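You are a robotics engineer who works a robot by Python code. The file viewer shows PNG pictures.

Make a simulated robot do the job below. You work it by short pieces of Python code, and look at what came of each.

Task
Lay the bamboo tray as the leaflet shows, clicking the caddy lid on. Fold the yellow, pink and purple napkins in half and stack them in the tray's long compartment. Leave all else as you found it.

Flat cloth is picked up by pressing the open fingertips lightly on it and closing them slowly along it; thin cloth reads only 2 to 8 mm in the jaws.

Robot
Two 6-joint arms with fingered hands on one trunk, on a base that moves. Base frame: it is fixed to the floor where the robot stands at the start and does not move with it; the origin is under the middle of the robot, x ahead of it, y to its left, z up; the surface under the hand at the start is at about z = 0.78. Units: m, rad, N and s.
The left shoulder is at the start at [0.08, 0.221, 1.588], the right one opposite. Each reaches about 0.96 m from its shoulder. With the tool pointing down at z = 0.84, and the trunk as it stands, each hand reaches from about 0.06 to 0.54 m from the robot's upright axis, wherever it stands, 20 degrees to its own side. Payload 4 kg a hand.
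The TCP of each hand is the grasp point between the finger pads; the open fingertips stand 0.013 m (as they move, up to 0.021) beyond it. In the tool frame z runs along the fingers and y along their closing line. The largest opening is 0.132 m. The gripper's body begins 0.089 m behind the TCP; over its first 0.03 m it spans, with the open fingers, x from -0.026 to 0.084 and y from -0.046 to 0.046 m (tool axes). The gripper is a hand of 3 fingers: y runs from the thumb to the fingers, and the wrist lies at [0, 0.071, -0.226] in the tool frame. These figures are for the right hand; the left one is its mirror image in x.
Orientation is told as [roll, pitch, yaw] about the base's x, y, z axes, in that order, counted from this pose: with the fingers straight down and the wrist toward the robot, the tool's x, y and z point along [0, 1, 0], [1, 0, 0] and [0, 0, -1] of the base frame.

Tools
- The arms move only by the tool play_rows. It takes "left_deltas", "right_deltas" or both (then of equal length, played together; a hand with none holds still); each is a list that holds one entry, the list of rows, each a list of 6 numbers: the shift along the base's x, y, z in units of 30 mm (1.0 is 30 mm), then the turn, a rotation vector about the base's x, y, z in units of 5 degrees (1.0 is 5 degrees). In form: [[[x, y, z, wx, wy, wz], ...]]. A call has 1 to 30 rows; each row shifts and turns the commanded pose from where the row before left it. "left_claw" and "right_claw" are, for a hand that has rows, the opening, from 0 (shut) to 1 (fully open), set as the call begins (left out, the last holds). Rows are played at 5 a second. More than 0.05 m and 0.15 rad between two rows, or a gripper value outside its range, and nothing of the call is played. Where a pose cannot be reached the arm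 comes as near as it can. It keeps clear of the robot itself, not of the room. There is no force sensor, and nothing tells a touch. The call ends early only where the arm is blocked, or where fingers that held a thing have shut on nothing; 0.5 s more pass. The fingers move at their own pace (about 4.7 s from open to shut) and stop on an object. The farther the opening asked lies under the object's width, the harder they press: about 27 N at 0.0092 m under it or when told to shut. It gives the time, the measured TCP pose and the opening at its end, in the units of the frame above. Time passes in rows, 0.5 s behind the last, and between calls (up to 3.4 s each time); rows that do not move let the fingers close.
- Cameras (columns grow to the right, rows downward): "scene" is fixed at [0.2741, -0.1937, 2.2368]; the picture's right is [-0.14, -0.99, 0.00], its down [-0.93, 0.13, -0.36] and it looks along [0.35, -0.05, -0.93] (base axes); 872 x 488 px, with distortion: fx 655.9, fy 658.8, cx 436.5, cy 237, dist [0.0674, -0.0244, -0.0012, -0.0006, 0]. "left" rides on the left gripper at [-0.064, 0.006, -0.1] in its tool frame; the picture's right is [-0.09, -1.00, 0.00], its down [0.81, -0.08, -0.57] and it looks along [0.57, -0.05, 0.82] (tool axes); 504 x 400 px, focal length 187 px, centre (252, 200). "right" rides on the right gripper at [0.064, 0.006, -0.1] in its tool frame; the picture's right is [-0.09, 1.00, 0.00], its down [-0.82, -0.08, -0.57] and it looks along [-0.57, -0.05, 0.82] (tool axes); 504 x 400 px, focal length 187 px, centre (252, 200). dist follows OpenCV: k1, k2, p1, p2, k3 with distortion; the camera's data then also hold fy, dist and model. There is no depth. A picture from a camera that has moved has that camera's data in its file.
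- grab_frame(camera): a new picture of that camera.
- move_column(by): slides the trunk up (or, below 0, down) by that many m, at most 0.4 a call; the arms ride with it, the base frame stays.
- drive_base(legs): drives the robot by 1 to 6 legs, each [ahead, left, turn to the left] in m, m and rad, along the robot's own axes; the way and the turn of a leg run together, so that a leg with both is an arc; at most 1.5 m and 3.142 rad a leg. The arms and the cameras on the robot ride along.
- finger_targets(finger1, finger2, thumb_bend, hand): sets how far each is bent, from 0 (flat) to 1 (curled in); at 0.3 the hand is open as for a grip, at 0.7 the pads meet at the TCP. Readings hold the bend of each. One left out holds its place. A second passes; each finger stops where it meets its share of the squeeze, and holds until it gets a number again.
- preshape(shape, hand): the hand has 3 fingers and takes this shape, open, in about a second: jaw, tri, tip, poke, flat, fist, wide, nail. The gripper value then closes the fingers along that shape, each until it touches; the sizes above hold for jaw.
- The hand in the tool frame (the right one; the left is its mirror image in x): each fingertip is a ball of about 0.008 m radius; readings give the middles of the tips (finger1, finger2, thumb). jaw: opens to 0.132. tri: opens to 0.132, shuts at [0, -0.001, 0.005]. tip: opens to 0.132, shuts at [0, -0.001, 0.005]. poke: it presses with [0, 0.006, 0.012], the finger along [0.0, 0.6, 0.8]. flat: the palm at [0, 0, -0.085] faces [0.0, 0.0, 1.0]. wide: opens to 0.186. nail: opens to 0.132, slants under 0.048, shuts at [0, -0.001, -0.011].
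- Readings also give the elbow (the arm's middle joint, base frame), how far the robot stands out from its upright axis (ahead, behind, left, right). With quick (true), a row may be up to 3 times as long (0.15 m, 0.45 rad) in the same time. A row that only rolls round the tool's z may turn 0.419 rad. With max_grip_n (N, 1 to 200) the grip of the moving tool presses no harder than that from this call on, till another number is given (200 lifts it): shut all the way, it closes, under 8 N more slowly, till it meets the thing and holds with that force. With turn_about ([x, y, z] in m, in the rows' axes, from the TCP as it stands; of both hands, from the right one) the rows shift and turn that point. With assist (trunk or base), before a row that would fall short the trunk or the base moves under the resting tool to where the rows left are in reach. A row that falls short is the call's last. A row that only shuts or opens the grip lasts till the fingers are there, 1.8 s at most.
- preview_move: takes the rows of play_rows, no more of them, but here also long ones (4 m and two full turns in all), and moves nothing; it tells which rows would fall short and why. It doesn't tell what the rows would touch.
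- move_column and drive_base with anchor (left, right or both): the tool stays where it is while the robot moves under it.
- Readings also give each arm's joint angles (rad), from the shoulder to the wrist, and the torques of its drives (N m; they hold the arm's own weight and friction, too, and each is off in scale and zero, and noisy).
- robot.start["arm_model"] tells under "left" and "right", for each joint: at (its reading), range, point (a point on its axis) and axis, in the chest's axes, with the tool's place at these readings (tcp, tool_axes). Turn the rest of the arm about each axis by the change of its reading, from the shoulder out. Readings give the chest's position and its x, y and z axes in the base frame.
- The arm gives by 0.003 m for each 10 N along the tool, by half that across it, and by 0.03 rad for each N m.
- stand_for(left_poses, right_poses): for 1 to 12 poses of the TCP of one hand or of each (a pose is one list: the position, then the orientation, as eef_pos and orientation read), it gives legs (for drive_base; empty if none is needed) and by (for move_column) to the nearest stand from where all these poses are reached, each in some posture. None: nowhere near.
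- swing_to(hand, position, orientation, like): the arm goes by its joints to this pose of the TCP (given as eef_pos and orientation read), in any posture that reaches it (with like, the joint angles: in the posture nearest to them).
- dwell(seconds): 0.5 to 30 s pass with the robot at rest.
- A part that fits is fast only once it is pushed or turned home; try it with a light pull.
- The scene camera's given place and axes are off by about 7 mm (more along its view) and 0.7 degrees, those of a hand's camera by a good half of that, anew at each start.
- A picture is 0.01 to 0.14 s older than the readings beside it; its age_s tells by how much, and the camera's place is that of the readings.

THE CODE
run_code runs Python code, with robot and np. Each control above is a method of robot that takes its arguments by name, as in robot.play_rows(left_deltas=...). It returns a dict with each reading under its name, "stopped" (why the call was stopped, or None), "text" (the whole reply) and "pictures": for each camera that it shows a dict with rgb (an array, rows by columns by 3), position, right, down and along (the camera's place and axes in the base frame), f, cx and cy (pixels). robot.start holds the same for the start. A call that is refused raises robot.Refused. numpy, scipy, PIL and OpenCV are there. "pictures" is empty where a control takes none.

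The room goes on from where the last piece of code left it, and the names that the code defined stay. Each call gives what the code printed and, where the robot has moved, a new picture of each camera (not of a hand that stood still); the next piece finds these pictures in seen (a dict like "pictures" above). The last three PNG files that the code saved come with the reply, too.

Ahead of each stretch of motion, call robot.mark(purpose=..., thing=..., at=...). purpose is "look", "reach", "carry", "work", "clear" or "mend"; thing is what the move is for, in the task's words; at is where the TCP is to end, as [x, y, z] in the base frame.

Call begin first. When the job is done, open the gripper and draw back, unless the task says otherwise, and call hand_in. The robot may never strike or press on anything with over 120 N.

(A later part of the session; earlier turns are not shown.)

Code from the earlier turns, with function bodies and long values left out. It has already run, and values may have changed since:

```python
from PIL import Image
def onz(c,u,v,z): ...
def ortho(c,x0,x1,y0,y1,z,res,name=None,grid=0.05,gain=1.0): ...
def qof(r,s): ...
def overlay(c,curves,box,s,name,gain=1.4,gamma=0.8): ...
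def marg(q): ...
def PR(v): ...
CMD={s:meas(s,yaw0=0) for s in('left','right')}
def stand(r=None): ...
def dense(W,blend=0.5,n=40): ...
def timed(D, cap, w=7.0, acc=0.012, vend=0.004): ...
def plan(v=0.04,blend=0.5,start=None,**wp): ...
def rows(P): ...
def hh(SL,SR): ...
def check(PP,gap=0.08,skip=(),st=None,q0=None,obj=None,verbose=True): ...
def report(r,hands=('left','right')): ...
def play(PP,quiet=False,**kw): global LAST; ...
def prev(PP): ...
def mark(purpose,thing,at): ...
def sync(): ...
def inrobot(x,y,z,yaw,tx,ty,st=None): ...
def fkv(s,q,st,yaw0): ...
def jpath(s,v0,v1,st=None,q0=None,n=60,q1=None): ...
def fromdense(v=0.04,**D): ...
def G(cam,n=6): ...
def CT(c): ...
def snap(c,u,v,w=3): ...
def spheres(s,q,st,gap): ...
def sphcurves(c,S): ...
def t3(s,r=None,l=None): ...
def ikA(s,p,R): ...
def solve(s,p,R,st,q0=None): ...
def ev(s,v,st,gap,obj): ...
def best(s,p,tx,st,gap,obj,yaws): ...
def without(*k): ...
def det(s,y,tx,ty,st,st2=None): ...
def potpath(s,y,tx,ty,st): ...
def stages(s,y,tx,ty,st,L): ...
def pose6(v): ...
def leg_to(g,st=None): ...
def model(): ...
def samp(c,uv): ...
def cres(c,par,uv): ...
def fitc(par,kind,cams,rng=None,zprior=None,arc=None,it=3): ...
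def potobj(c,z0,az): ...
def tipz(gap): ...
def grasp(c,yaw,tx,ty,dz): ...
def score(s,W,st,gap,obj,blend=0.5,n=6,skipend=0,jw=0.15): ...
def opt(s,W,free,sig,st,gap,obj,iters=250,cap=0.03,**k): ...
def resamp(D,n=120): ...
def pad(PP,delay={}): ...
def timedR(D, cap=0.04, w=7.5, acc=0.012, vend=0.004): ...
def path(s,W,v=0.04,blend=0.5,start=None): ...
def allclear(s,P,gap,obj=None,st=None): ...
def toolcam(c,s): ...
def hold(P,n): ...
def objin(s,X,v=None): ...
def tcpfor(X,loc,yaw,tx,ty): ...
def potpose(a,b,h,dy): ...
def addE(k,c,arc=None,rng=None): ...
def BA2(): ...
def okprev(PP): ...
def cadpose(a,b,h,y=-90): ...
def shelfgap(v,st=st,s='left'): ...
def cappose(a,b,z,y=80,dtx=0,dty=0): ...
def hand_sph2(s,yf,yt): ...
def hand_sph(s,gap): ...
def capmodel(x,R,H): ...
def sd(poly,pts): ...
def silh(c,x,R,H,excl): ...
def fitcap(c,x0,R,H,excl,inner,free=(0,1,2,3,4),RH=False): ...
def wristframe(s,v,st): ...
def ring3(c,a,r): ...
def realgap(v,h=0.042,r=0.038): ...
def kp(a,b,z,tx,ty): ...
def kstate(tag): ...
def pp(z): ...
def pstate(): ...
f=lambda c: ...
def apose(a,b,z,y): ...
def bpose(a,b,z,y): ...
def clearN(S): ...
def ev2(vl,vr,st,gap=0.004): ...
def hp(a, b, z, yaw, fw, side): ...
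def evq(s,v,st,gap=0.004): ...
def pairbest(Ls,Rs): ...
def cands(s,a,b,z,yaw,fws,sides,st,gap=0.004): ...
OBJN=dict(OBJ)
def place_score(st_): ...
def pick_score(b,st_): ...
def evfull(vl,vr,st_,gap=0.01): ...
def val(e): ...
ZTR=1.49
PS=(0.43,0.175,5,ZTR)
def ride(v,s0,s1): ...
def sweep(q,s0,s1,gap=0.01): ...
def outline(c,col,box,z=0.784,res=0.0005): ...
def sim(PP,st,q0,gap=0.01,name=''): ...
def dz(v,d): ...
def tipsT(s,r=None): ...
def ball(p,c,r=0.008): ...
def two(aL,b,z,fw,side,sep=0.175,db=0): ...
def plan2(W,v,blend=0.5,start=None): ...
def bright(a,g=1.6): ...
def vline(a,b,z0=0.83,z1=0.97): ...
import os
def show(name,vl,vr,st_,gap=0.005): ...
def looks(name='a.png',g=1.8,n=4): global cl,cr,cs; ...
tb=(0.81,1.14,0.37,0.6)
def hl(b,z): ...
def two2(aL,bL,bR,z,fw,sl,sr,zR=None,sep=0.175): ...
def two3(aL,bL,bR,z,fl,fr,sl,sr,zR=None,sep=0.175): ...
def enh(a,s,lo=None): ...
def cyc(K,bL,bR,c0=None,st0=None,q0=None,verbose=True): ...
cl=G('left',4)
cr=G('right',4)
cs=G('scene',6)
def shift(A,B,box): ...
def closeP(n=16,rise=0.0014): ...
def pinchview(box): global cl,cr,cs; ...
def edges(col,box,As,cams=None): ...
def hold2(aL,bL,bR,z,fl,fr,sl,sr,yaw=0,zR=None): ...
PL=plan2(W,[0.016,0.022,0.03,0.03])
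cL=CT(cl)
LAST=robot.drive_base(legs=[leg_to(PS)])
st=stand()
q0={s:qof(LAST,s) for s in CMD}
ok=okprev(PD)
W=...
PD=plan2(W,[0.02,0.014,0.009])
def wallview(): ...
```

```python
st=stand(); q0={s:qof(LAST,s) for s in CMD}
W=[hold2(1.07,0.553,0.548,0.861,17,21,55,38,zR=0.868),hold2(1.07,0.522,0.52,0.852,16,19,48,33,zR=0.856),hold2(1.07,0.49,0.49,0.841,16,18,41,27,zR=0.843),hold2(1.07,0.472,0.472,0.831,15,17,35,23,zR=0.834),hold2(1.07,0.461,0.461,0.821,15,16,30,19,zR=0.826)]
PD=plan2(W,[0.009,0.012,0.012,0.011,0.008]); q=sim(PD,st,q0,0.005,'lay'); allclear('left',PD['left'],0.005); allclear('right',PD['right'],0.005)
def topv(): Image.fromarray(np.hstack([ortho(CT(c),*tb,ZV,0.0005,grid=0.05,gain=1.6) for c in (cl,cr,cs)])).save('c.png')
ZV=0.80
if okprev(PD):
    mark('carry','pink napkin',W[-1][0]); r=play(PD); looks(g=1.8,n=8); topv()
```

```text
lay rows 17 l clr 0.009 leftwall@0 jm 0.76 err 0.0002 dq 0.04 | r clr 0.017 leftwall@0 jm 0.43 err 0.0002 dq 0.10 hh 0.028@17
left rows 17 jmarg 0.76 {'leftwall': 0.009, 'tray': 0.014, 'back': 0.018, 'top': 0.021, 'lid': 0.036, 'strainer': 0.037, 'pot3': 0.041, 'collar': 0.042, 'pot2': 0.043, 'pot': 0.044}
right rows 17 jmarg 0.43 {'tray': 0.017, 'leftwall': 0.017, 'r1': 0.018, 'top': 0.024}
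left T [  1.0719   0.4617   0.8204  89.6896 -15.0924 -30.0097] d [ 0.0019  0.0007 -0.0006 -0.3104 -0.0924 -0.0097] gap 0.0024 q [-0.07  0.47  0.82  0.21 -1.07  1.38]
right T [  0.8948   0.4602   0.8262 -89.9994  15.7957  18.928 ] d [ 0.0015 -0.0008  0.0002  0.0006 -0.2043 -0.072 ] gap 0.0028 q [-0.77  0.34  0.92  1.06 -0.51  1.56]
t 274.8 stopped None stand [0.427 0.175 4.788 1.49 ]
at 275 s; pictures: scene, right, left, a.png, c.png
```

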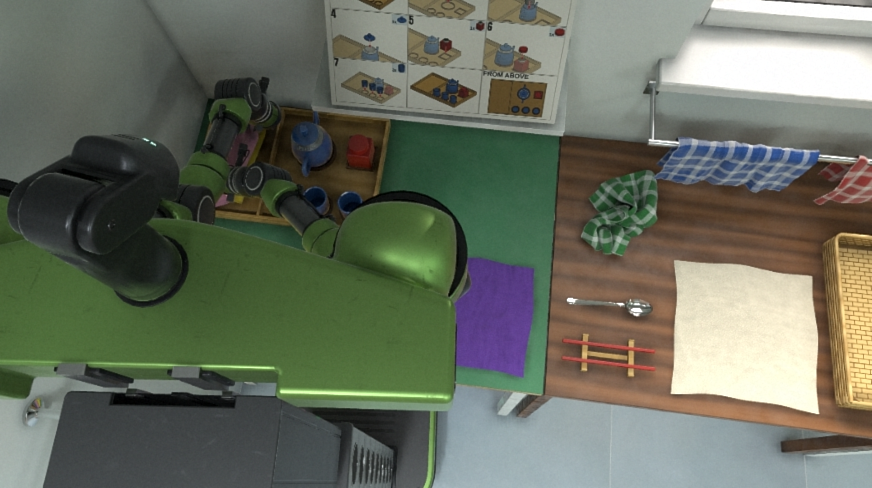

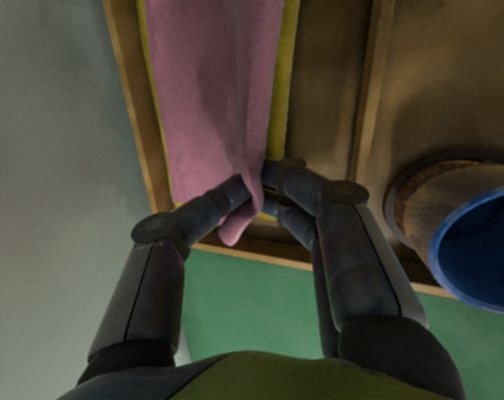

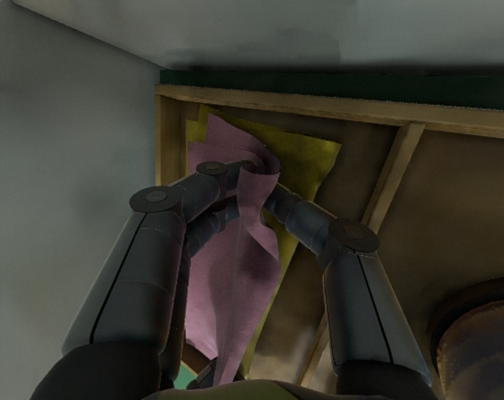

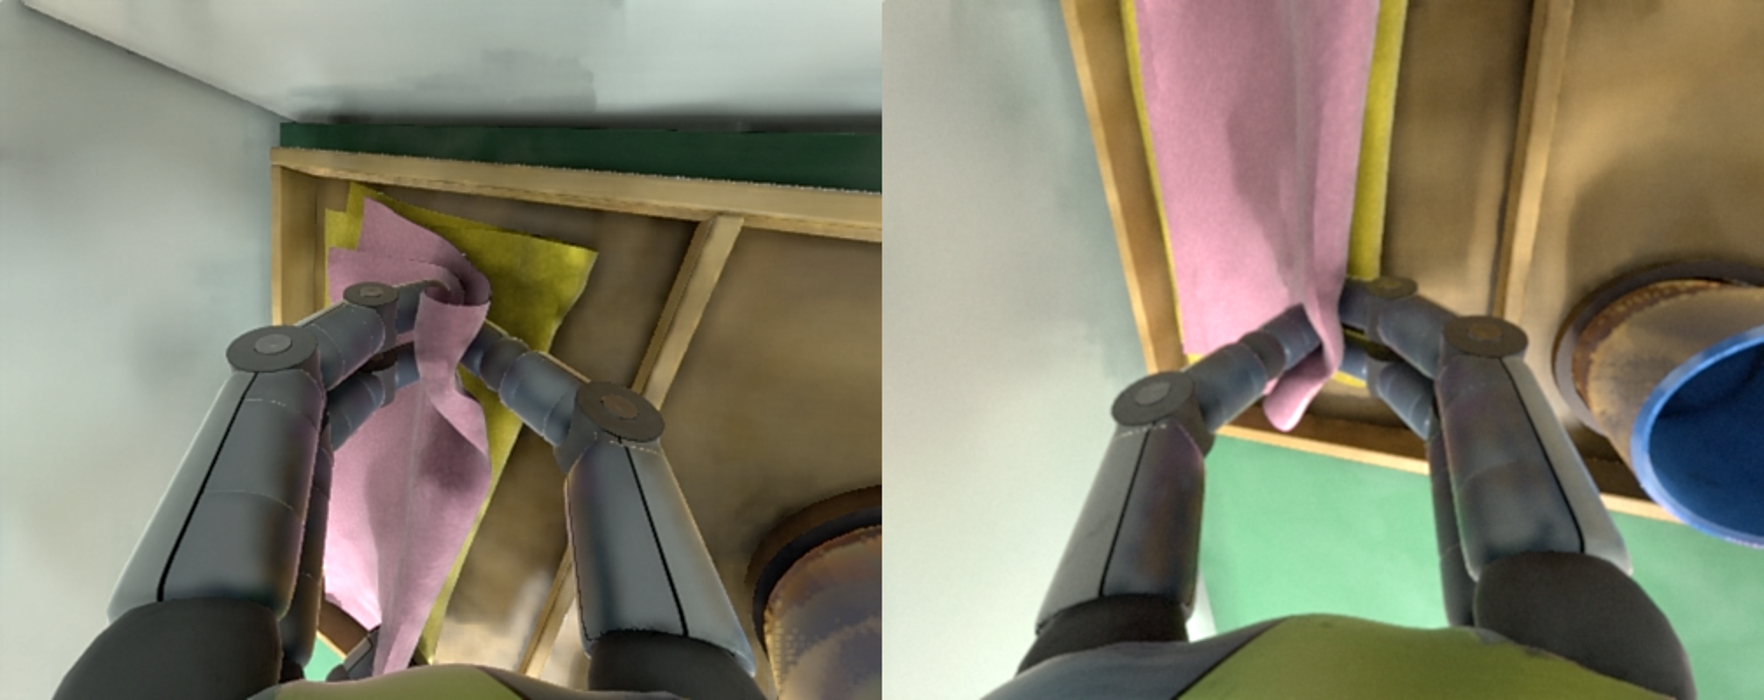

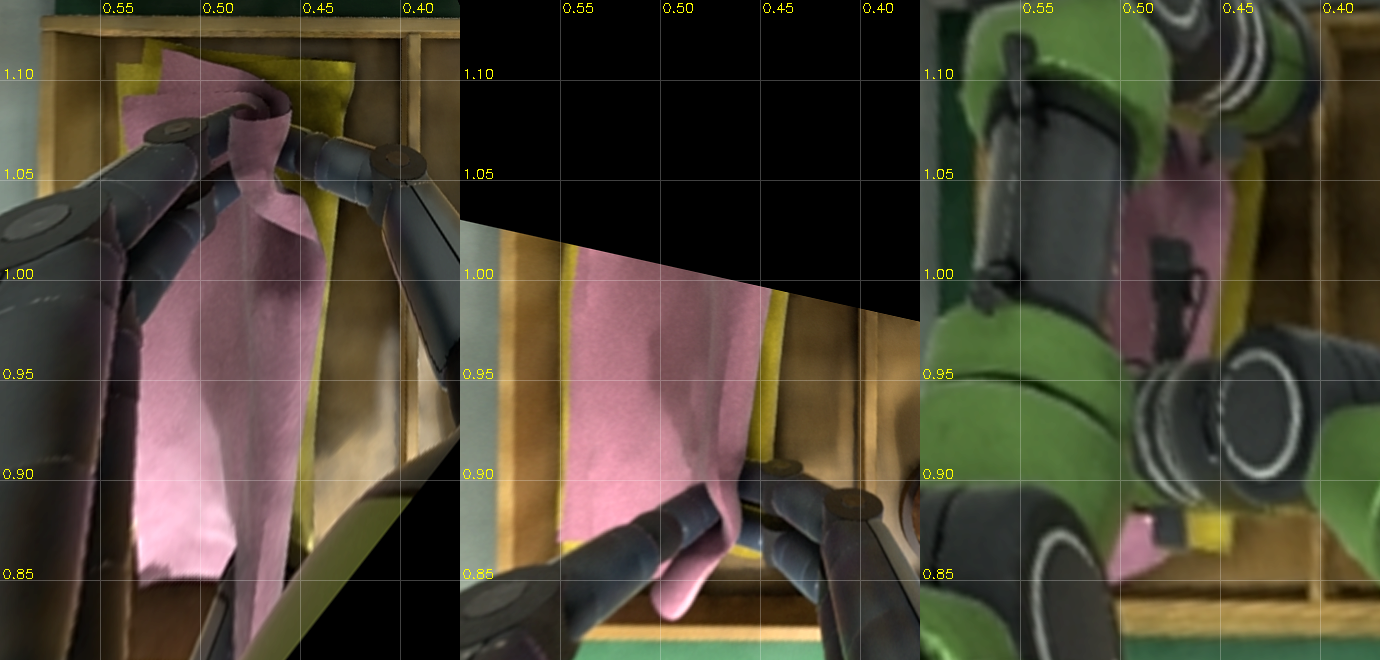

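```python
cl0,cr0=cl,cr
mark('work','pink napkin',CMD['left'])
LAST=robot.finger_targets(finger1=0.80,finger2=0.80,hand='left'); report(LAST,['left']); print(LAST['left_bend'],LAST['left_fingertips'])
looks(g=1.8,n=8)
Image.fromarray(np.hstack([ortho(CT(c),*tb,ZV,0.0005,grid=0.05,gain=1.6) for c in (cl0,cl,cr)])).save('c.png')
```

```text
left T [  1.0719   0.4618   0.8204  89.7469 -15.0924 -30.0097] d [ 0.0019  0.0008 -0.0006 -0.2531 -0.0924 -0.0097] gap 0.0016 q [-0.07  0.47  0.82  0.21 -1.07  1.38]
t 276.6 stopped None stand [0.428 0.175 4.788 1.49 ]
[0.73, 0.74, 0.69] [[-0.012, 0.0022, 0.0018], [0.0122, 0.0009, 0.0], [0.0004, -0.0108, 0.004]]
at 277 s; pictures: scene, a.png, c.png
```

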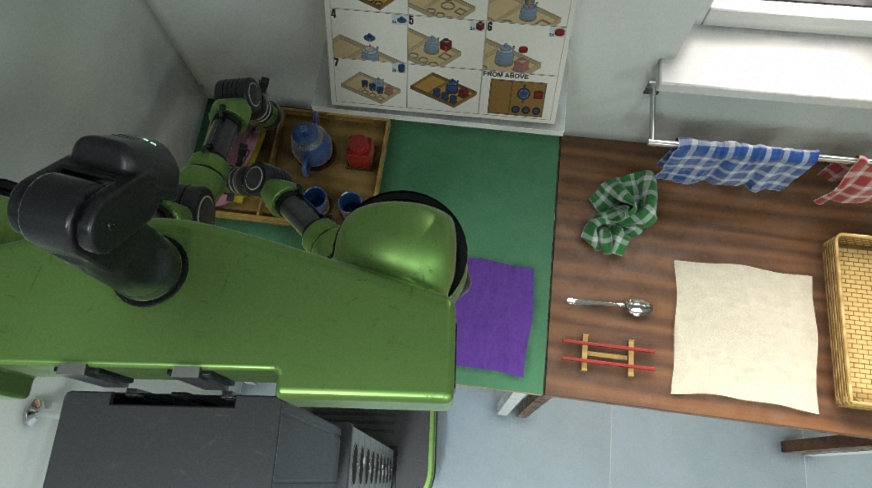

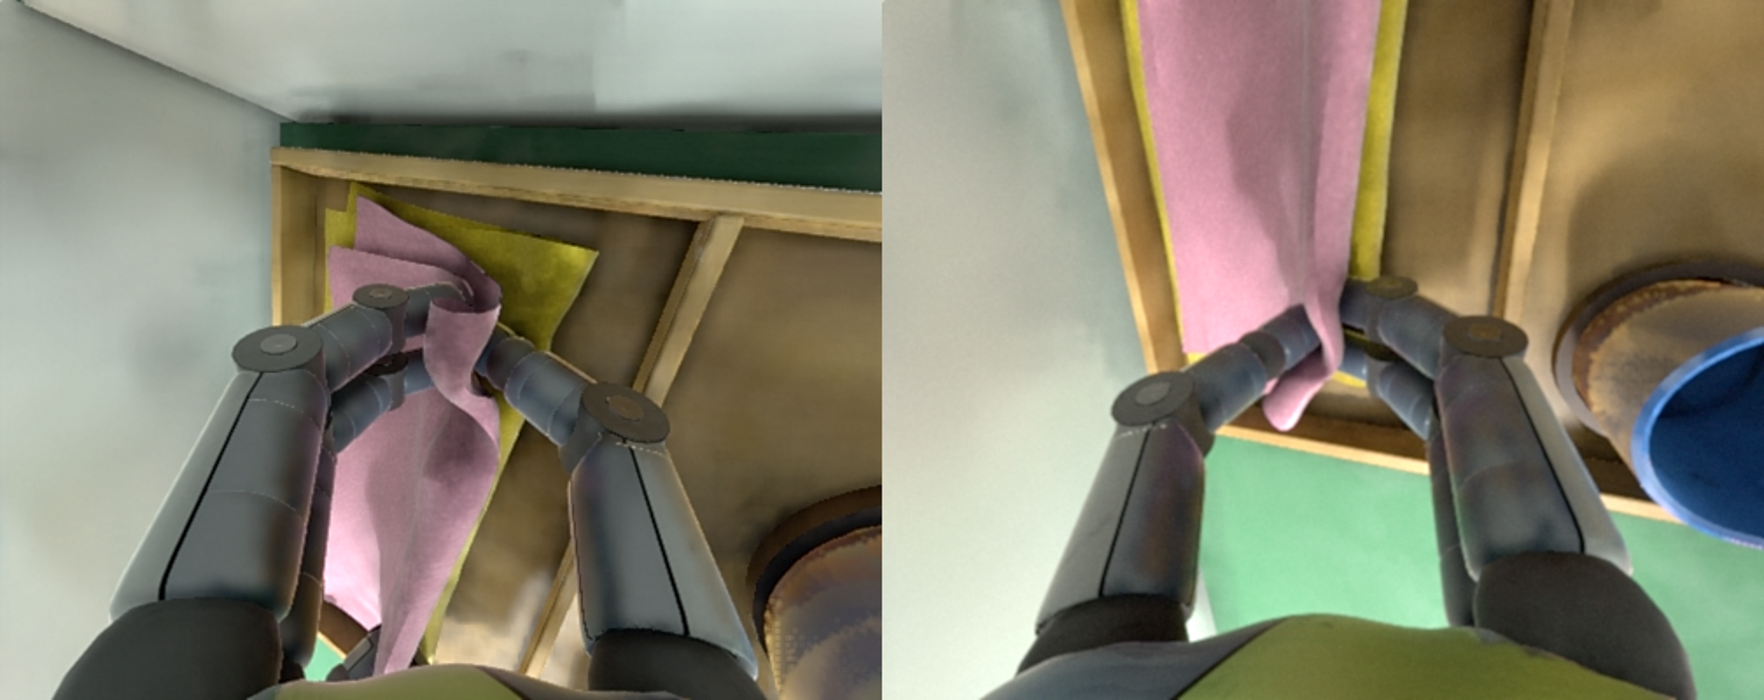

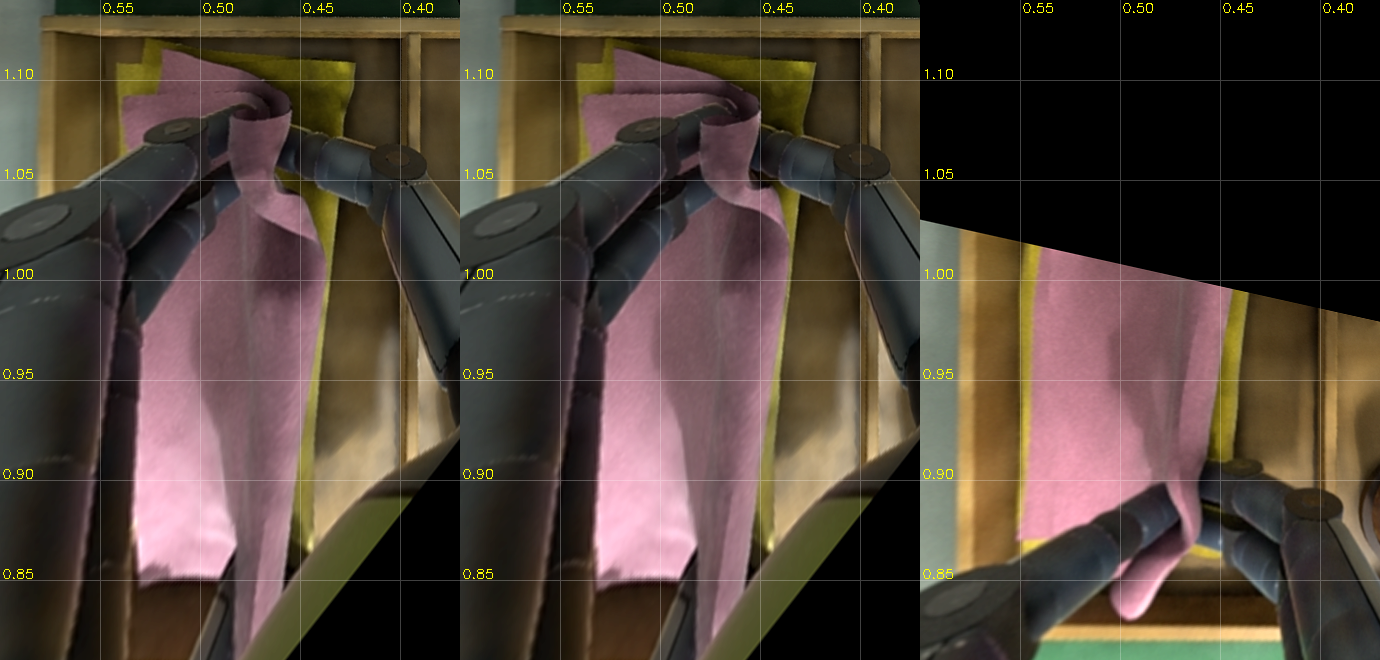

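```python
cl0,cr0=cl,cr
LAST=robot.finger_targets(thumb_bend=0.64,hand='left')
LAST=robot.finger_targets(finger1=0.80,finger2=0.80,hand='right')
LAST=robot.finger_targets(thumb_bend=0.64,hand='right')
report(LAST)
for s in CMD: print(LAST[s+'_bend'],LAST[s+'_fingertips'])
looks(g=1.8,n=8)
Image.fromarray(np.hstack([ortho(CT(c),*tb,ZV,0.0005,grid=0.05,gain=1.6) for c in (cl0,cl,cr0,cr)])).save('c.png')
```

```text
left T [  1.0719   0.4611   0.8205  89.7469 -15.0924 -30.0097] d [ 0.0019  0.0001 -0.0005 -0.2531 -0.0924 -0.0097] gap 0.0052 q [-0.07  0.47  0.82  0.21 -1.07  1.38]
right T [  0.8949   0.4603   0.8261 -89.9994  15.7957  18.928 ] d [ 0.0016 -0.0007  0.0001  0.0006 -0.2043 -0.072 ] gap 0.0052 q [-0.77  0.34  0.92  1.06 -0.51  1.56]
t 280.3 stopped None stand [0.428 0.175 4.788 1.49 ]
[0.8, 0.8, 0.64] [[-0.0121, -0.0082, -0.0074], [0.0121, -0.0078, -0.0086], [0.0001, -0.0189, 0.0042]]
[0.79, 0.79, 0.64] [[0.0116, -0.0061, -0.0073], [-0.0118, -0.0068, -0.0076], [-0.0007, -0.0183, 0.0042]]
at 280 s; pictures: scene, left, a.png, c.png
```

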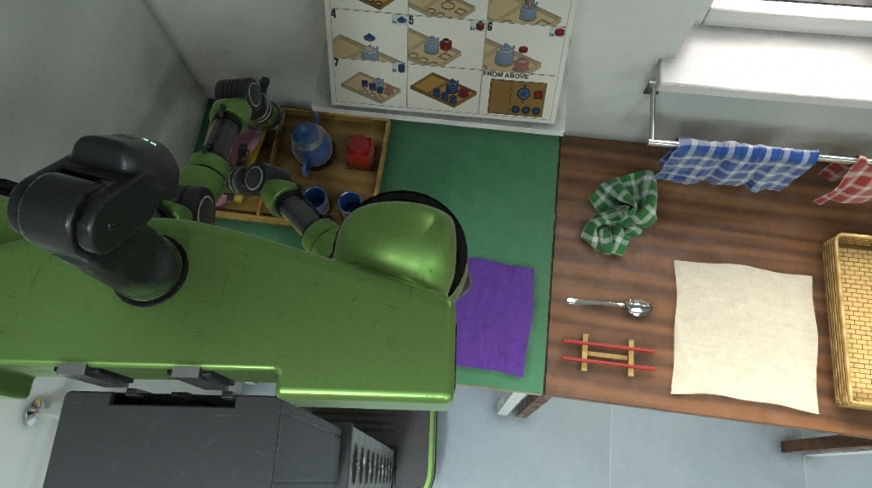

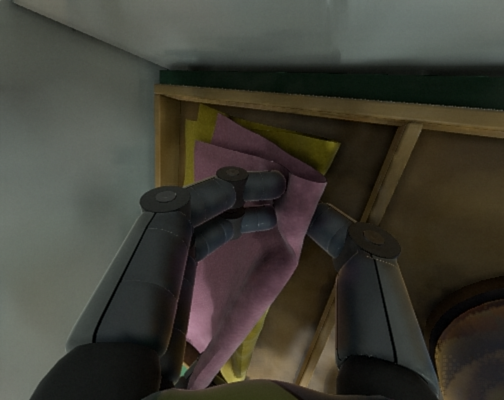

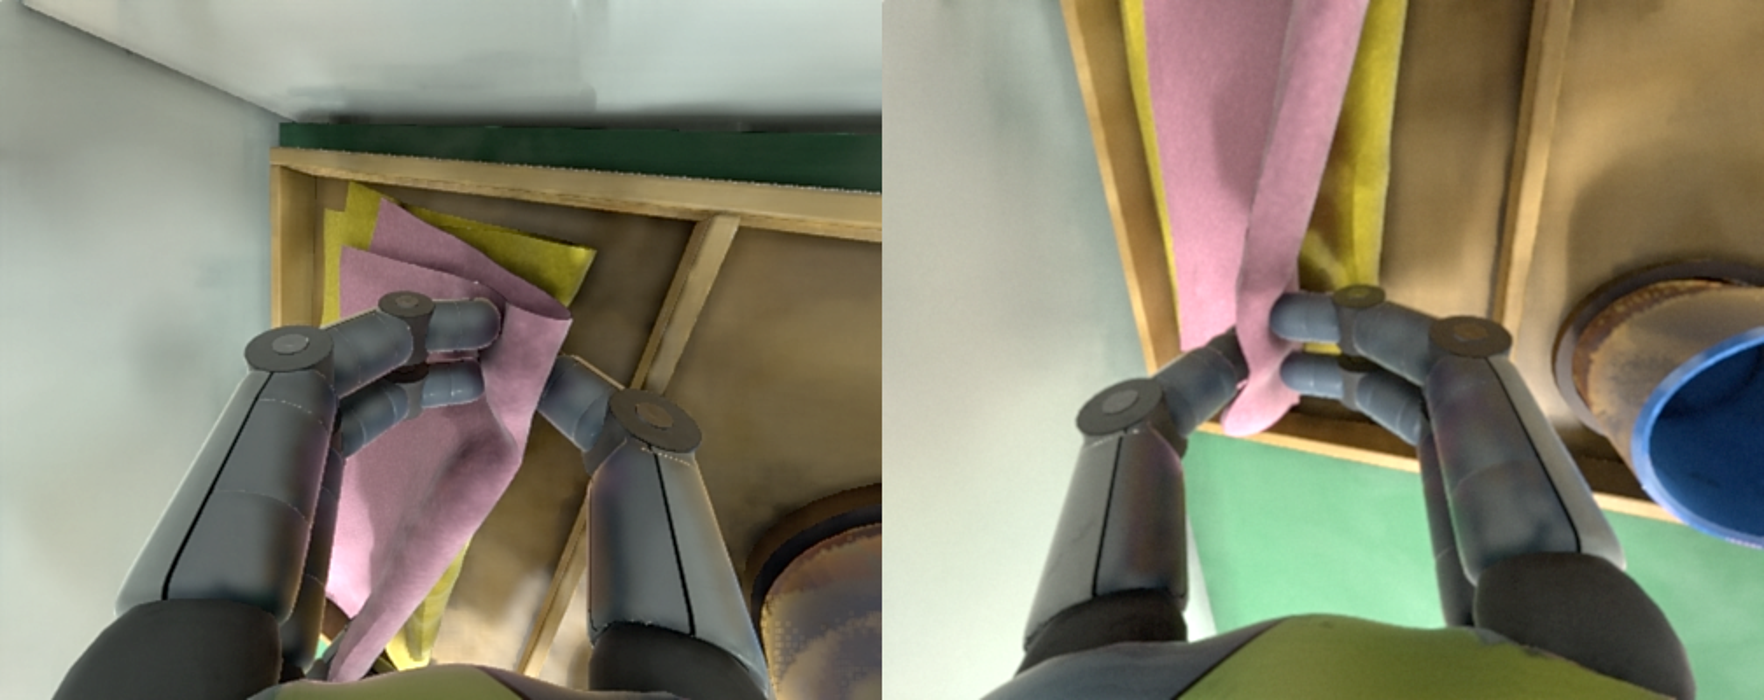

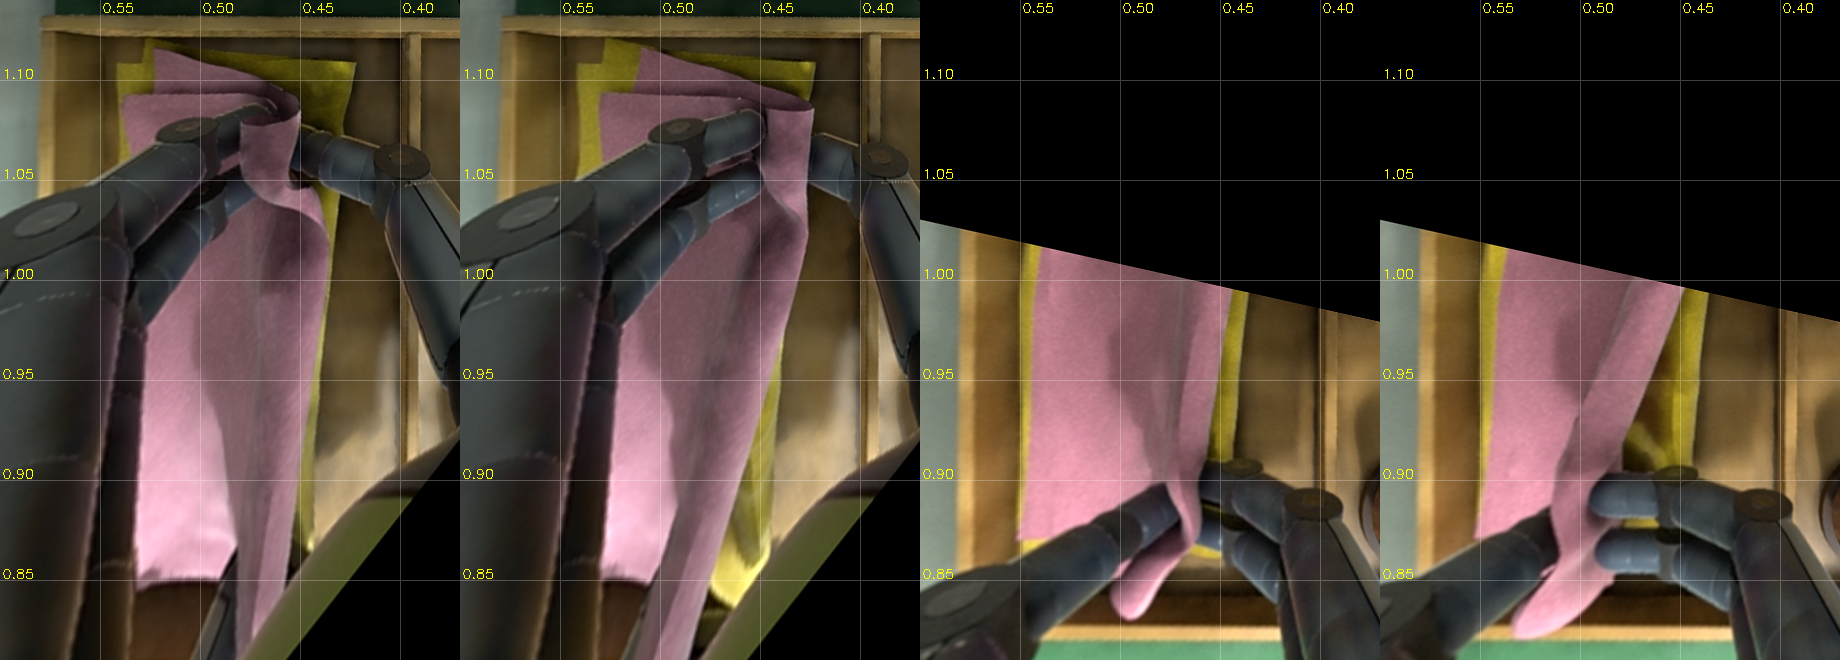

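```python
st=stand(); q0={s:qof(LAST,s) for s in CMD}
aR=CMD['right'][0]
W=[(hp(1.07,0.461,0.827,90,15,29),hp(aR,0.455,0.831,-90,16,19)),(hp(1.07,0.458,0.84,90,15,26),hp(aR,0.443,0.845,-90,15,19)),(hp(1.068,0.448,0.862,90,14,22),hp(aR,0.425,0.868,-90,14,19)),(hp(1.045,0.44,0.915,90,12,18),hp(0.862,0.42,0.915,-90,10,18))]
PD=plan2(W,[0.004,0.007,0.012,0.02]); q=sim(PD,st,q0,0.034,'release'); allclear('left',PD['left'],0.034); allclear('right',PD['right'],0.034)
cmin=min(clearN(spheres(s,solve(s,*PR(v),st)[0],st,0.034))[0] for s in PD for v in PD[s]); print(cmin)
if cmin>0.009 and okprev(PD):
    mark('clear','pink napkin',W[-1][0]); r=play(PD,left_claw=0.25,right_claw=0.25); looks(g=1.8,n=8); topv()
```

```text
release rows 11 l clr 0.019 back@0 jm 0.50 err 0.0002 dq 0.09 | r clr 0.009 r1@3 jm 0.88 err 0.0001 dq 0.09 hh 0.027@3
left rows 11 jmarg 0.50 {'tray': 0.007, 'top': 0.014, 'back': 0.019, 'lid': 0.036, 'strainer': 0.037, 'pot3': 0.041, 'pot': 0.041, 'collar': 0.042, 'pot2': 0.043}
right rows 11 jmarg 0.88 {'r1': 0.008, 'tray': 0.013, 'top': 0.02}
0.008228094582506146
at 280 s; pictures: none, as the robot has not moved
```

```python
W=[(hp(1.07,0.461,0.826,90,15,29),hp(aR,0.458,0.831,-90,16,16)),(hp(1.07,0.458,0.84,90,15,26),hp(aR,0.446,0.847,-90,15,11)),(hp(1.068,0.448,0.862,90,14,22),hp(aR,0.427,0.871,-90,14,11)),(hp(1.045,0.44,0.915,90,12,18),hp(0.862,0.42,0.915,-90,10,16))]
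PD=plan2(W,[0.003,0.007,0.012,0.02]); q=sim(PD,st,q0,0.034,'release')
cmin=min(clearN(spheres(s,solve(s,*PR(v),st)[0],st,0.034))[0] for s in PD for v in PD[s]); print(cmin)
if cmin>0.011 and okprev(PD):
    mark('clear','pink napkin',W[-1][0]); r=play(PD,left_claw=0.25,right_claw=0.25); looks(g=1.8,n=8); topv()
```

```text
release rows 16 l clr 0.019 back@0 jm 0.50 err 0.0001 dq 0.09 | r clr 0.014 r1@1 jm 0.88 err 0.0001 dq 0.09 hh 0.017@10
0.013091086396535601
left T [  1.0467   0.4397   0.9144  89.9327 -11.9138 -18.0111] d [ 0.0017 -0.0003 -0.0006 -0.0673  0.0862 -0.0111] gap 0.032 q [-0.02  0.36  1.3   0.4  -1.51  1.44]
right T [  0.8633   0.4197   0.9153 -89.889    9.9448  15.6654] d [ 0.0013 -0.0003  0.0003  0.111  -0.0552 -0.3346] gap 0.032 q [-0.74  0.17  1.46  0.67 -0.86  2.09]
t 284.2 stopped None stand [0.427 0.175 4.788 1.49 ]
at 284 s; pictures: scene, right, left, a.png, c.png
```

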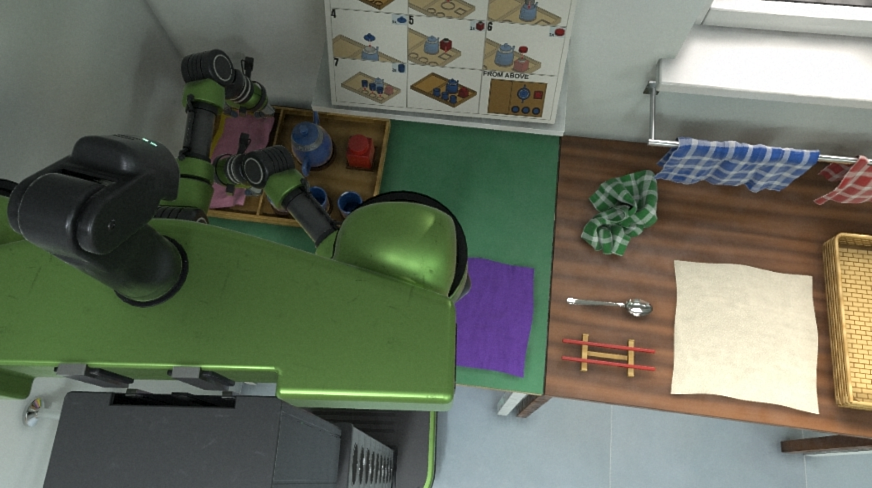

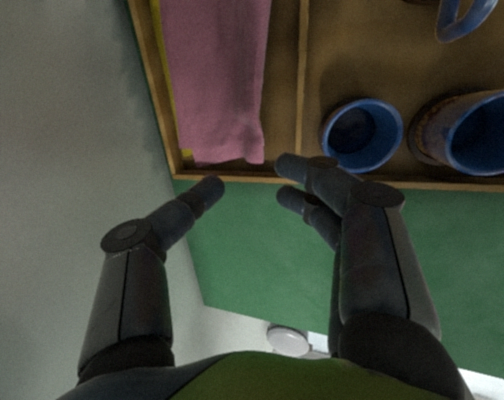

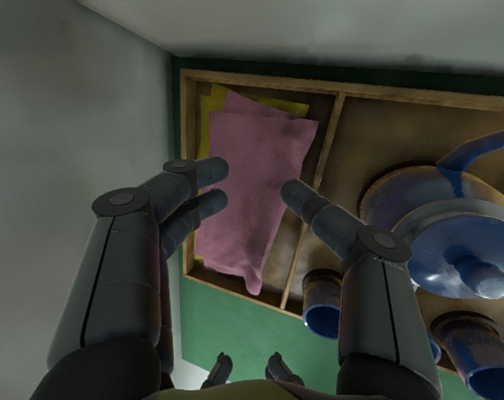

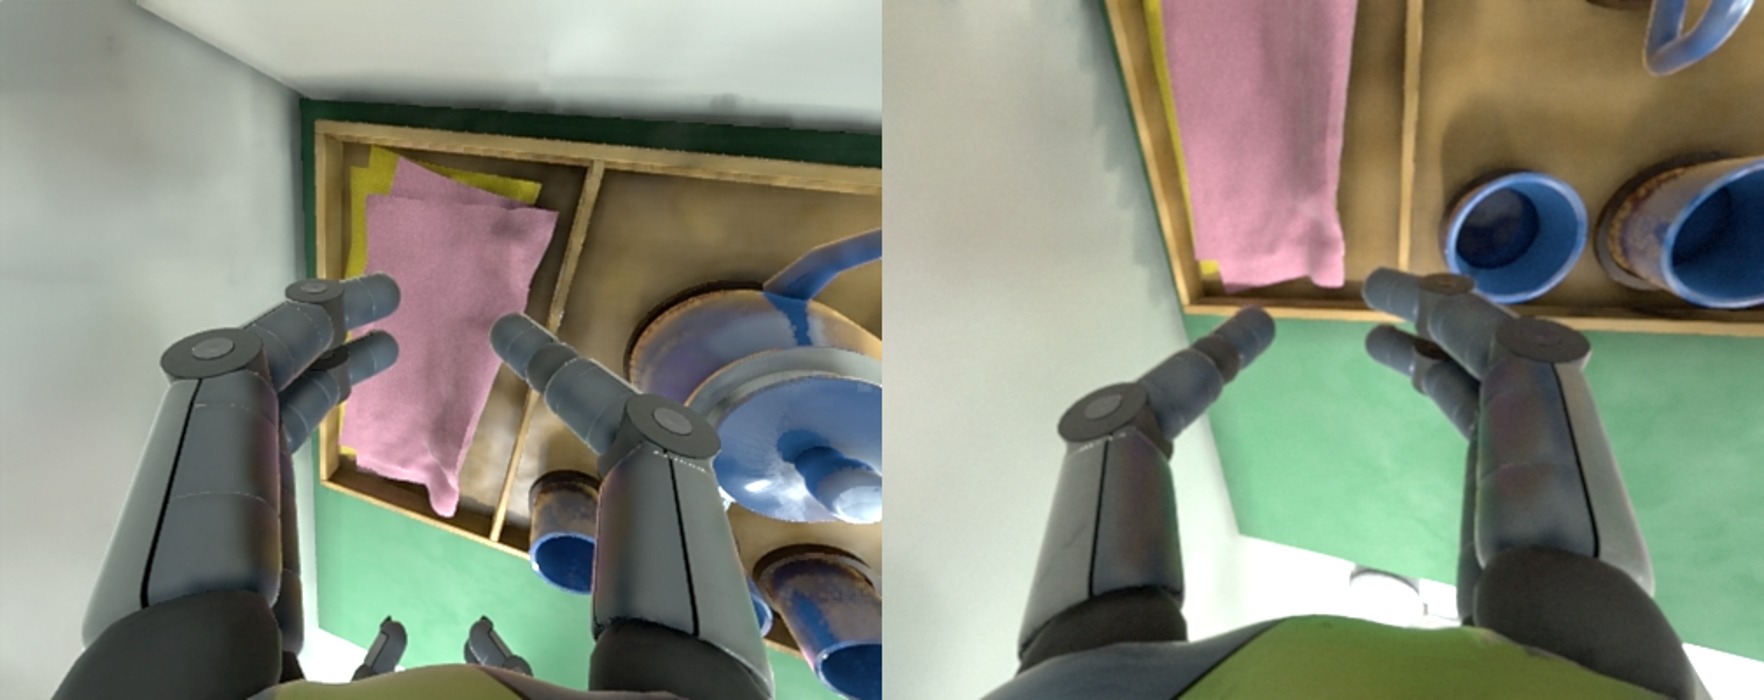

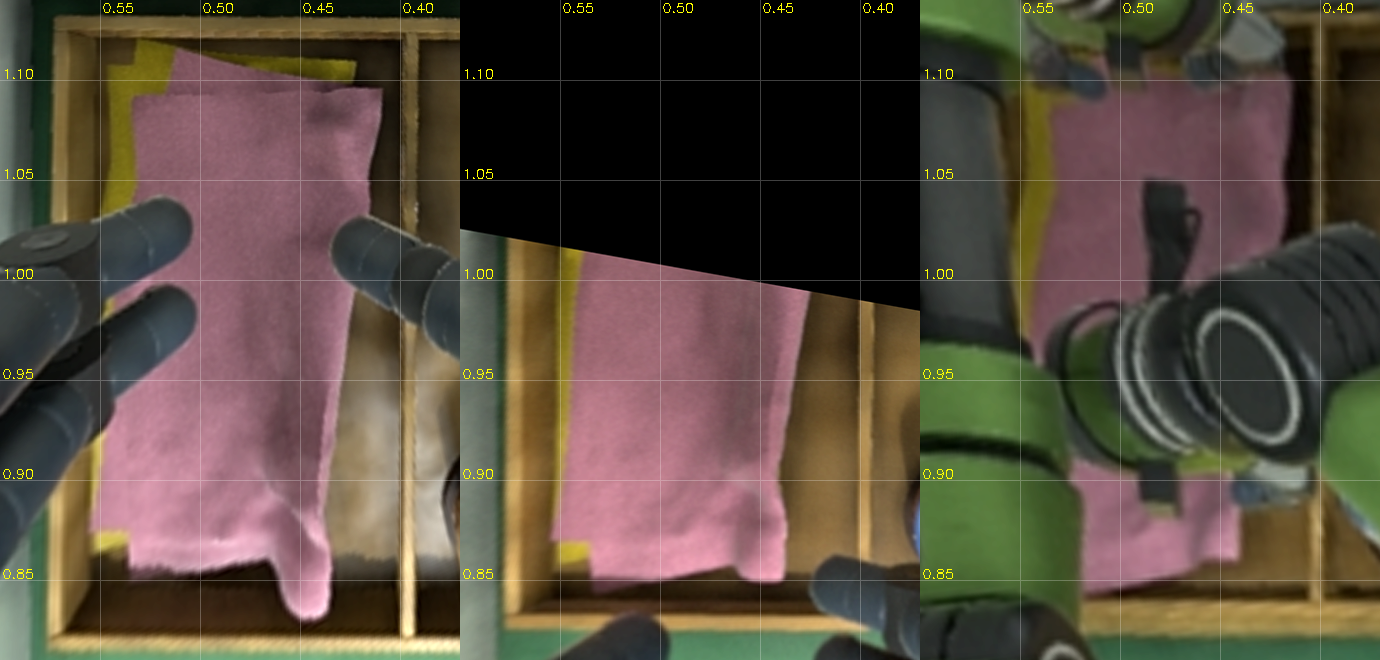

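```python
st=stand(); q0={s:qof(LAST,s) for s in CMD}; SEP=0.175
gl=np.array([0.7605,-0.1385+0.011,0.795,88,0,-0.75]); gr=np.array([0.5855,-0.1323-0.011,0.795,-92,0,-0.75])
for K in [(0.24,0.05,-10,ZTR),(0.22,0.08,-5,ZTR),(0.22,0.05,0,ZTR),(0.22,0.10,0,ZTR),(0.21,0.0,5,ZTR),(0.22,0.14,5,ZTR),(0.22,0.14,-10,ZTR)]:
    c={s:ride(CMD[s],st,K) for s in CMD}
    print(K,'sweep',sweep(q0,st,K,0.035),{s:c[s][:3].round(3).tolist() for s in c})
    PA=plan(start=c,left=[hp(0.775,gl[1]+0.04,0.88,89,3,4),dz(gl,0.025),dz(gl,0.004)],right=[hp(0.598,gr[1]+0.035,0.88,-91,3,4),dz(gr,0.025),dz(gr,0.004)],v=[0.04,0.03,0.010])
    q=sim(PA,K,q0,0.087,'  approach')
    E=[ride(v,PS,K) for v in hold2(0.99,0.50,0.50,0.955,12,15,36,35)]
    W=[hold2(0.761,-0.138,-0.133,0.85,1,1,4,4,-2),hold2(0.765,-0.10,-0.10,0.945,5,6,14,14),E]
    PL=plan2(W,[0.016,0.022,0.03],start={s:PA[s][-1] for s in PA}); q=sim(PL,K,q,0.005,'  lift')
    print('  end',E[0][:3].round(3),'sweep',sweep(q,K,PS))
```

```text
(0.24, 0.05, -10, 1.49) sweep (np.float64(-0.00660378796405724), 'shelf', 'left', np.float64(0.67)) {'left': [0.905, 0.149, 0.915], 'right': [0.723, 0.176, 0.915]}
  approach rows 15 l clr 0.033 shelf@0 jm 0.50 err 0.0001 dq 0.11 | r clr 0.060 table@15 jm 0.44 err 0.0002 dq 0.09 hh 0.038@0
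  lift rows 22 l clr 0.060 table@0 jm 0.37 err 0.0001 dq 0.08 | r clr 0.060 table@0 jm 0.33 err 0.0002 dq 0.10 hh 0.010@22
  end [0.865 0.219 0.955] sweep (np.float64(0.04038357037018951), 'shelf', 'left', np.float64(0.5))
(0.22, 0.08, -5, 1.49) sweep (np.float64(0.01855493276703851), 'lid', 'left', np.float64(0.33)) {'left': [0.874, 0.236, 0.915], 'right': [0.69, 0.247, 0.915]}
  approach rows 17 l clr 0.039 r3@2 jm 0.08 err 0.0191 dq 0.23 | r clr 0.060 table@17 jm 0.36 err 0.0002 dq 0.10 hh 0.038@0
  lift rows 24 l clr 0.028 shelf@24 jm 0.00 err 0.5379 dq 4.71 | r clr 0.060 table@0 jm 0.24 err 0.0002 dq 0.09 hh 0.001@24
  end [0.828 0.303 0.955] sweep (np.float64(-0.02744075741712109), 'shelf', 'left', np.float64(0.33))
(0.22, 0.05, 0, 1.49) sweep (np.float64(0.02567048960123537), 'lid', 'left', np.float64(0.33)) {'left': [0.858, 0.262, 0.915], 'right': [0.674, 0.258, 0.915]}
  approach rows 17 l clr 0.039 r3@2 jm 0.09 err 0.0242 dq 0.25 | r clr 0.060 table@17 jm 0.41 err 0.0002 dq 0.10 hh 0.038@0
  lift rows 24 l clr 0.038 shelf@24 jm 0.00 err 0.5379 dq 4.67 | r clr 0.060 table@0 jm 0.30 err 0.0002 dq 0.09 hh 0.001@24
  end [0.806 0.325 0.955] sweep (np.float64(-0.014644355432585566), 'shelf', 'left', np.float64(0.33))
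(0.22, 0.1, 0, 1.49) sweep (np.float64(0.03543900111109129), 'lid', 'left', np.float64(0.33)) {'left': [0.858, 0.312, 0.915], 'right': [0.674, 0.308, 0.915]}
  approach rows 18 l clr 0.039 r3@4 jm 0.00 err 0.0494 dq 0.50 | r clr 0.060 table@18 jm 0.30 err 0.0002 dq 0.11 hh 0.038@0
  lift rows 26 l clr 0.039 shelf@26 jm 0.00 err 0.5379 dq 4.90 | r clr 0.060 table@0 jm 0.16 err 0.0002 dq 0.09 hh 0.001@26
  end [0.806 0.375 0.955] sweep (np.float64(0.005895538079123614), 'shelf', 'left', np.float64(0.33))
(0.21, 0.0, 5, 1.49) sweep (np.float64(0.031706861928032765), 'lid', 'left', np.float64(0.33)) {'left': [0.827, 0.267, 0.915], 'right': [0.644, 0.247, 0.915]}
  approach rows 17 l clr 0.047 r3@2 jm 0.25 err 0.0202 dq 0.21 | r clr 0.060 table@17 jm 0.51 err 0.0001 dq 0.10 hh 0.038@0
  lift rows 24 l clr 0.062 shelf@24 jm 0.00 err 0.5379 dq 4.58 | r clr 0.060 table@0 jm 0.41 err 0.0002 dq 0.09 hh 0.001@24
  end [0.77  0.325 0.955] sweep (np.float64(-6.330124472163703e-05), 'shelf', 'left', np.float64(0.33))
(0.22, 0.14, 5, 1.49) sweep (np.float64(0.03644541660342683), 'back', 'left', np.float64(0.0)) {'left': [0.837, 0.407, 0.915], 'right': [0.654, 0.387, 0.915]}
  approach rows 20 l clr 0.042 r1@1 jm 0.43 err 0.0860 dq 0.24 | r clr 0.060 table@20 jm 0.18 err 0.0002 dq 0.13 hh 0.038@0
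  lift rows 29 l clr 0.076 shelf@25 jm 0.00 err 0.5379 dq 5.06 | r clr 0.060 table@0 jm 0.02 err 0.0002 dq 0.10 hh 0.001@29
  end [0.78  0.465 0.955] sweep (np.float64(0.04439892314246089), 'back', 'left', np.float64(1.0))
(0.22, 0.14, -10, 1.49) sweep (np.float64(0.016520973152574933), 'lid', 'left', np.float64(0.5)) {'left': [0.885, 0.239, 0.915], 'right': [0.703, 0.266, 0.915]}
  approach rows 17 l clr 0.039 r3@2 jm 0.36 err 0.0361 dq 0.30 | r clr 0.060 table@17 jm 0.26 err 0.0002 dq 0.10 hh 0.038@0
  lift rows 25 l clr 0.021 shelf@25 jm 0.00 err 0.5379 dq 4.90 | r clr 0.060 table@0 jm 0.12 err 0.0002 dq 0.10 hh 0.001@25
  end [0.845 0.309 0.955] sweep (np.float64(-0.026492595603702422), 'shelf', 'left', np.float64(0.33))
at 284 s; pictures: none, as the robot has not moved
```

```python
res=[]
for a in (0.20,0.22,0.24):
  for b in (-0.12,-0.08,-0.04,0.0,0.04):
    for hd in (-10,-5,0,5):
        K=(a,b,hd,ZTR); e=evfull(gl,gr,K,0.087)
        if e is None: continue
        ql=solve('left',*PR(gl),K)[0]
        s_=sweep(q0,st,K,0.035)
        res.append((round(float(s_[0]),3),s_[1],K,float(e['jm']),float(e['hh']),round(float(ql[2]),2)))
res.sort(key=lambda t:-t[0])
for r_ in res[:22]: print(r_)
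```

```text
(0.026, 'lid', (0.24, 0.0, 5, 1.49), 0.32, 0.053, 0.35)
(0.024, 'lid', (0.22, -0.04, 5, 1.49), 0.37, 0.053, 0.41)
(0.021, 'lid', (0.2, -0.08, 5, 1.49), 0.34, 0.053, 0.37)
(0.019, 'lid', (0.24, -0.04, 5, 1.49), 0.61, 0.053, 0.65)
(0.016, 'lid', (0.22, -0.08, 5, 1.49), 0.6, 0.053, 0.64)
(0.016, 'lid', (0.22, 0.0, 0, 1.49), 0.39, 0.053, 0.42)
(0.015, 'lid', (0.2, -0.12, 5, 1.49), 0.56, 0.053, 0.59)
(0.013, 'lid', (0.2, -0.04, 0, 1.49), 0.42, 0.053, 0.45)
(0.012, 'lid', (0.24, 0.0, 0, 1.49), 0.61, 0.053, 0.64)
(0.011, 'lid', (0.24, -0.08, 5, 1.49), 0.76, 0.053, 0.79)
(0.01, 'lid', (0.22, -0.12, 5, 1.49), 0.73, 0.053, 0.76)
(0.009, 'lid', (0.2, -0.08, 0, 1.49), 0.62, 0.053, 0.66)
(0.009, 'lid', (0.22, -0.04, 0, 1.49), 0.63, 0.053, 0.67)
(0.009, 'lid', (0.22, 0.04, -5, 1.49), 0.35, 0.053, 0.38)
(0.007, 'shelf', (0.2, -0.12, 0, 1.49), 0.74, 0.053, 0.77)
(0.007, 'lid', (0.2, 0.0, -5, 1.49), 0.44, 0.053, 0.48)
(0.006, 'lid', (0.24, -0.12, 5, 1.49), 0.85, 0.053, 0.89)
(0.006, 'lid', (0.24, 0.04, -5, 1.49), 0.53, 0.053, 0.62)
(0.005, 'lid', (0.22, -0.08, 0, 1.49), 0.77, 0.053, 0.8)
(0.005, 'lid', (0.24, -0.04, 0, 1.49), 0.71, 0.053, 0.81)
(0.004, 'lid', (0.2, -0.04, -5, 1.49), 0.66, 0.053, 0.69)
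(0.004, 'lid', (0.22, 0.0, -5, 1.49), 0.61, 0.053, 0.67)
at 284 s; pictures: none, as the robot has not moved
```

```python
cs=G('scene',4)
Image.fromarray(bright(cs['rgb'],1.3)).resize((1744,976),Image.BICUBIC).save('a.png')
report(LAST); print(OBJN if 'OBJN' in globals() else None)
```

```text
left T [  1.0467   0.4397   0.9144  89.9327 -11.9138 -18.0111] d [ 0.0017 -0.0003 -0.0006 -0.0673  0.0862 -0.0111] gap 0.032 q [-0.02  0.36  1.3   0.4  -1.51  1.44]
right T [  0.8633   0.4197   0.9153 -89.889    9.9448  15.6654] d [ 0.0013 -0.0003  0.0003  0.111  -0.0552 -0.3346] gap 0.032 q [-0.74  0.17  1.46  0.67 -0.86  2.09]
t 284.2 stopped None stand [0.427 0.175 4.788 1.49 ]
{'pot': (array([1.0239, 0.2985]), 0.049, 0.8410000000000001), 'handle': (array([0.9659, 0.2985]), 0.008, 0.855), 'lid': (array([1.0226, 0.3004]), 0.032, 0.892), 'pot2': (array([1.0239, 0.2985]), 0.044, 0.855), 'pot3': (array([1.0239, 0.2985]), 0.037, 0.868), 'handle2': (array([0.9509, 0.2985]), 0.008, 0.855), 'spout': (array([1.0819, 0.2985]), 0.009, 0.8460000000000001), 'spout2': (array([1.0979, 0.2985]), 0.007, 0.863), 'strainer': (array([1.0225, 0.2988]), 0.0385, 0.872), 'collar': (array([1.0225, 0.2988]), 0.029, 0.883), 'knob': (array([1.0226, 0.3004]), 0.009, 0.909), 'caddy': (array([1.0246, 0.181 ]), 0.03, 0.851), 'neck': (array([1.0248, 0.18  ]), 0.0236, 0.867), 'r1': (array([0.8815, 0.3448]), 0.029, 0.846), 'r2': (array([0.8815, 0.2612]), 0.029, 0.846), 'r3': (array([0.8822, 0.1788]), 0.029, 0.846)}
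at 284 s; pictures: a.png
```

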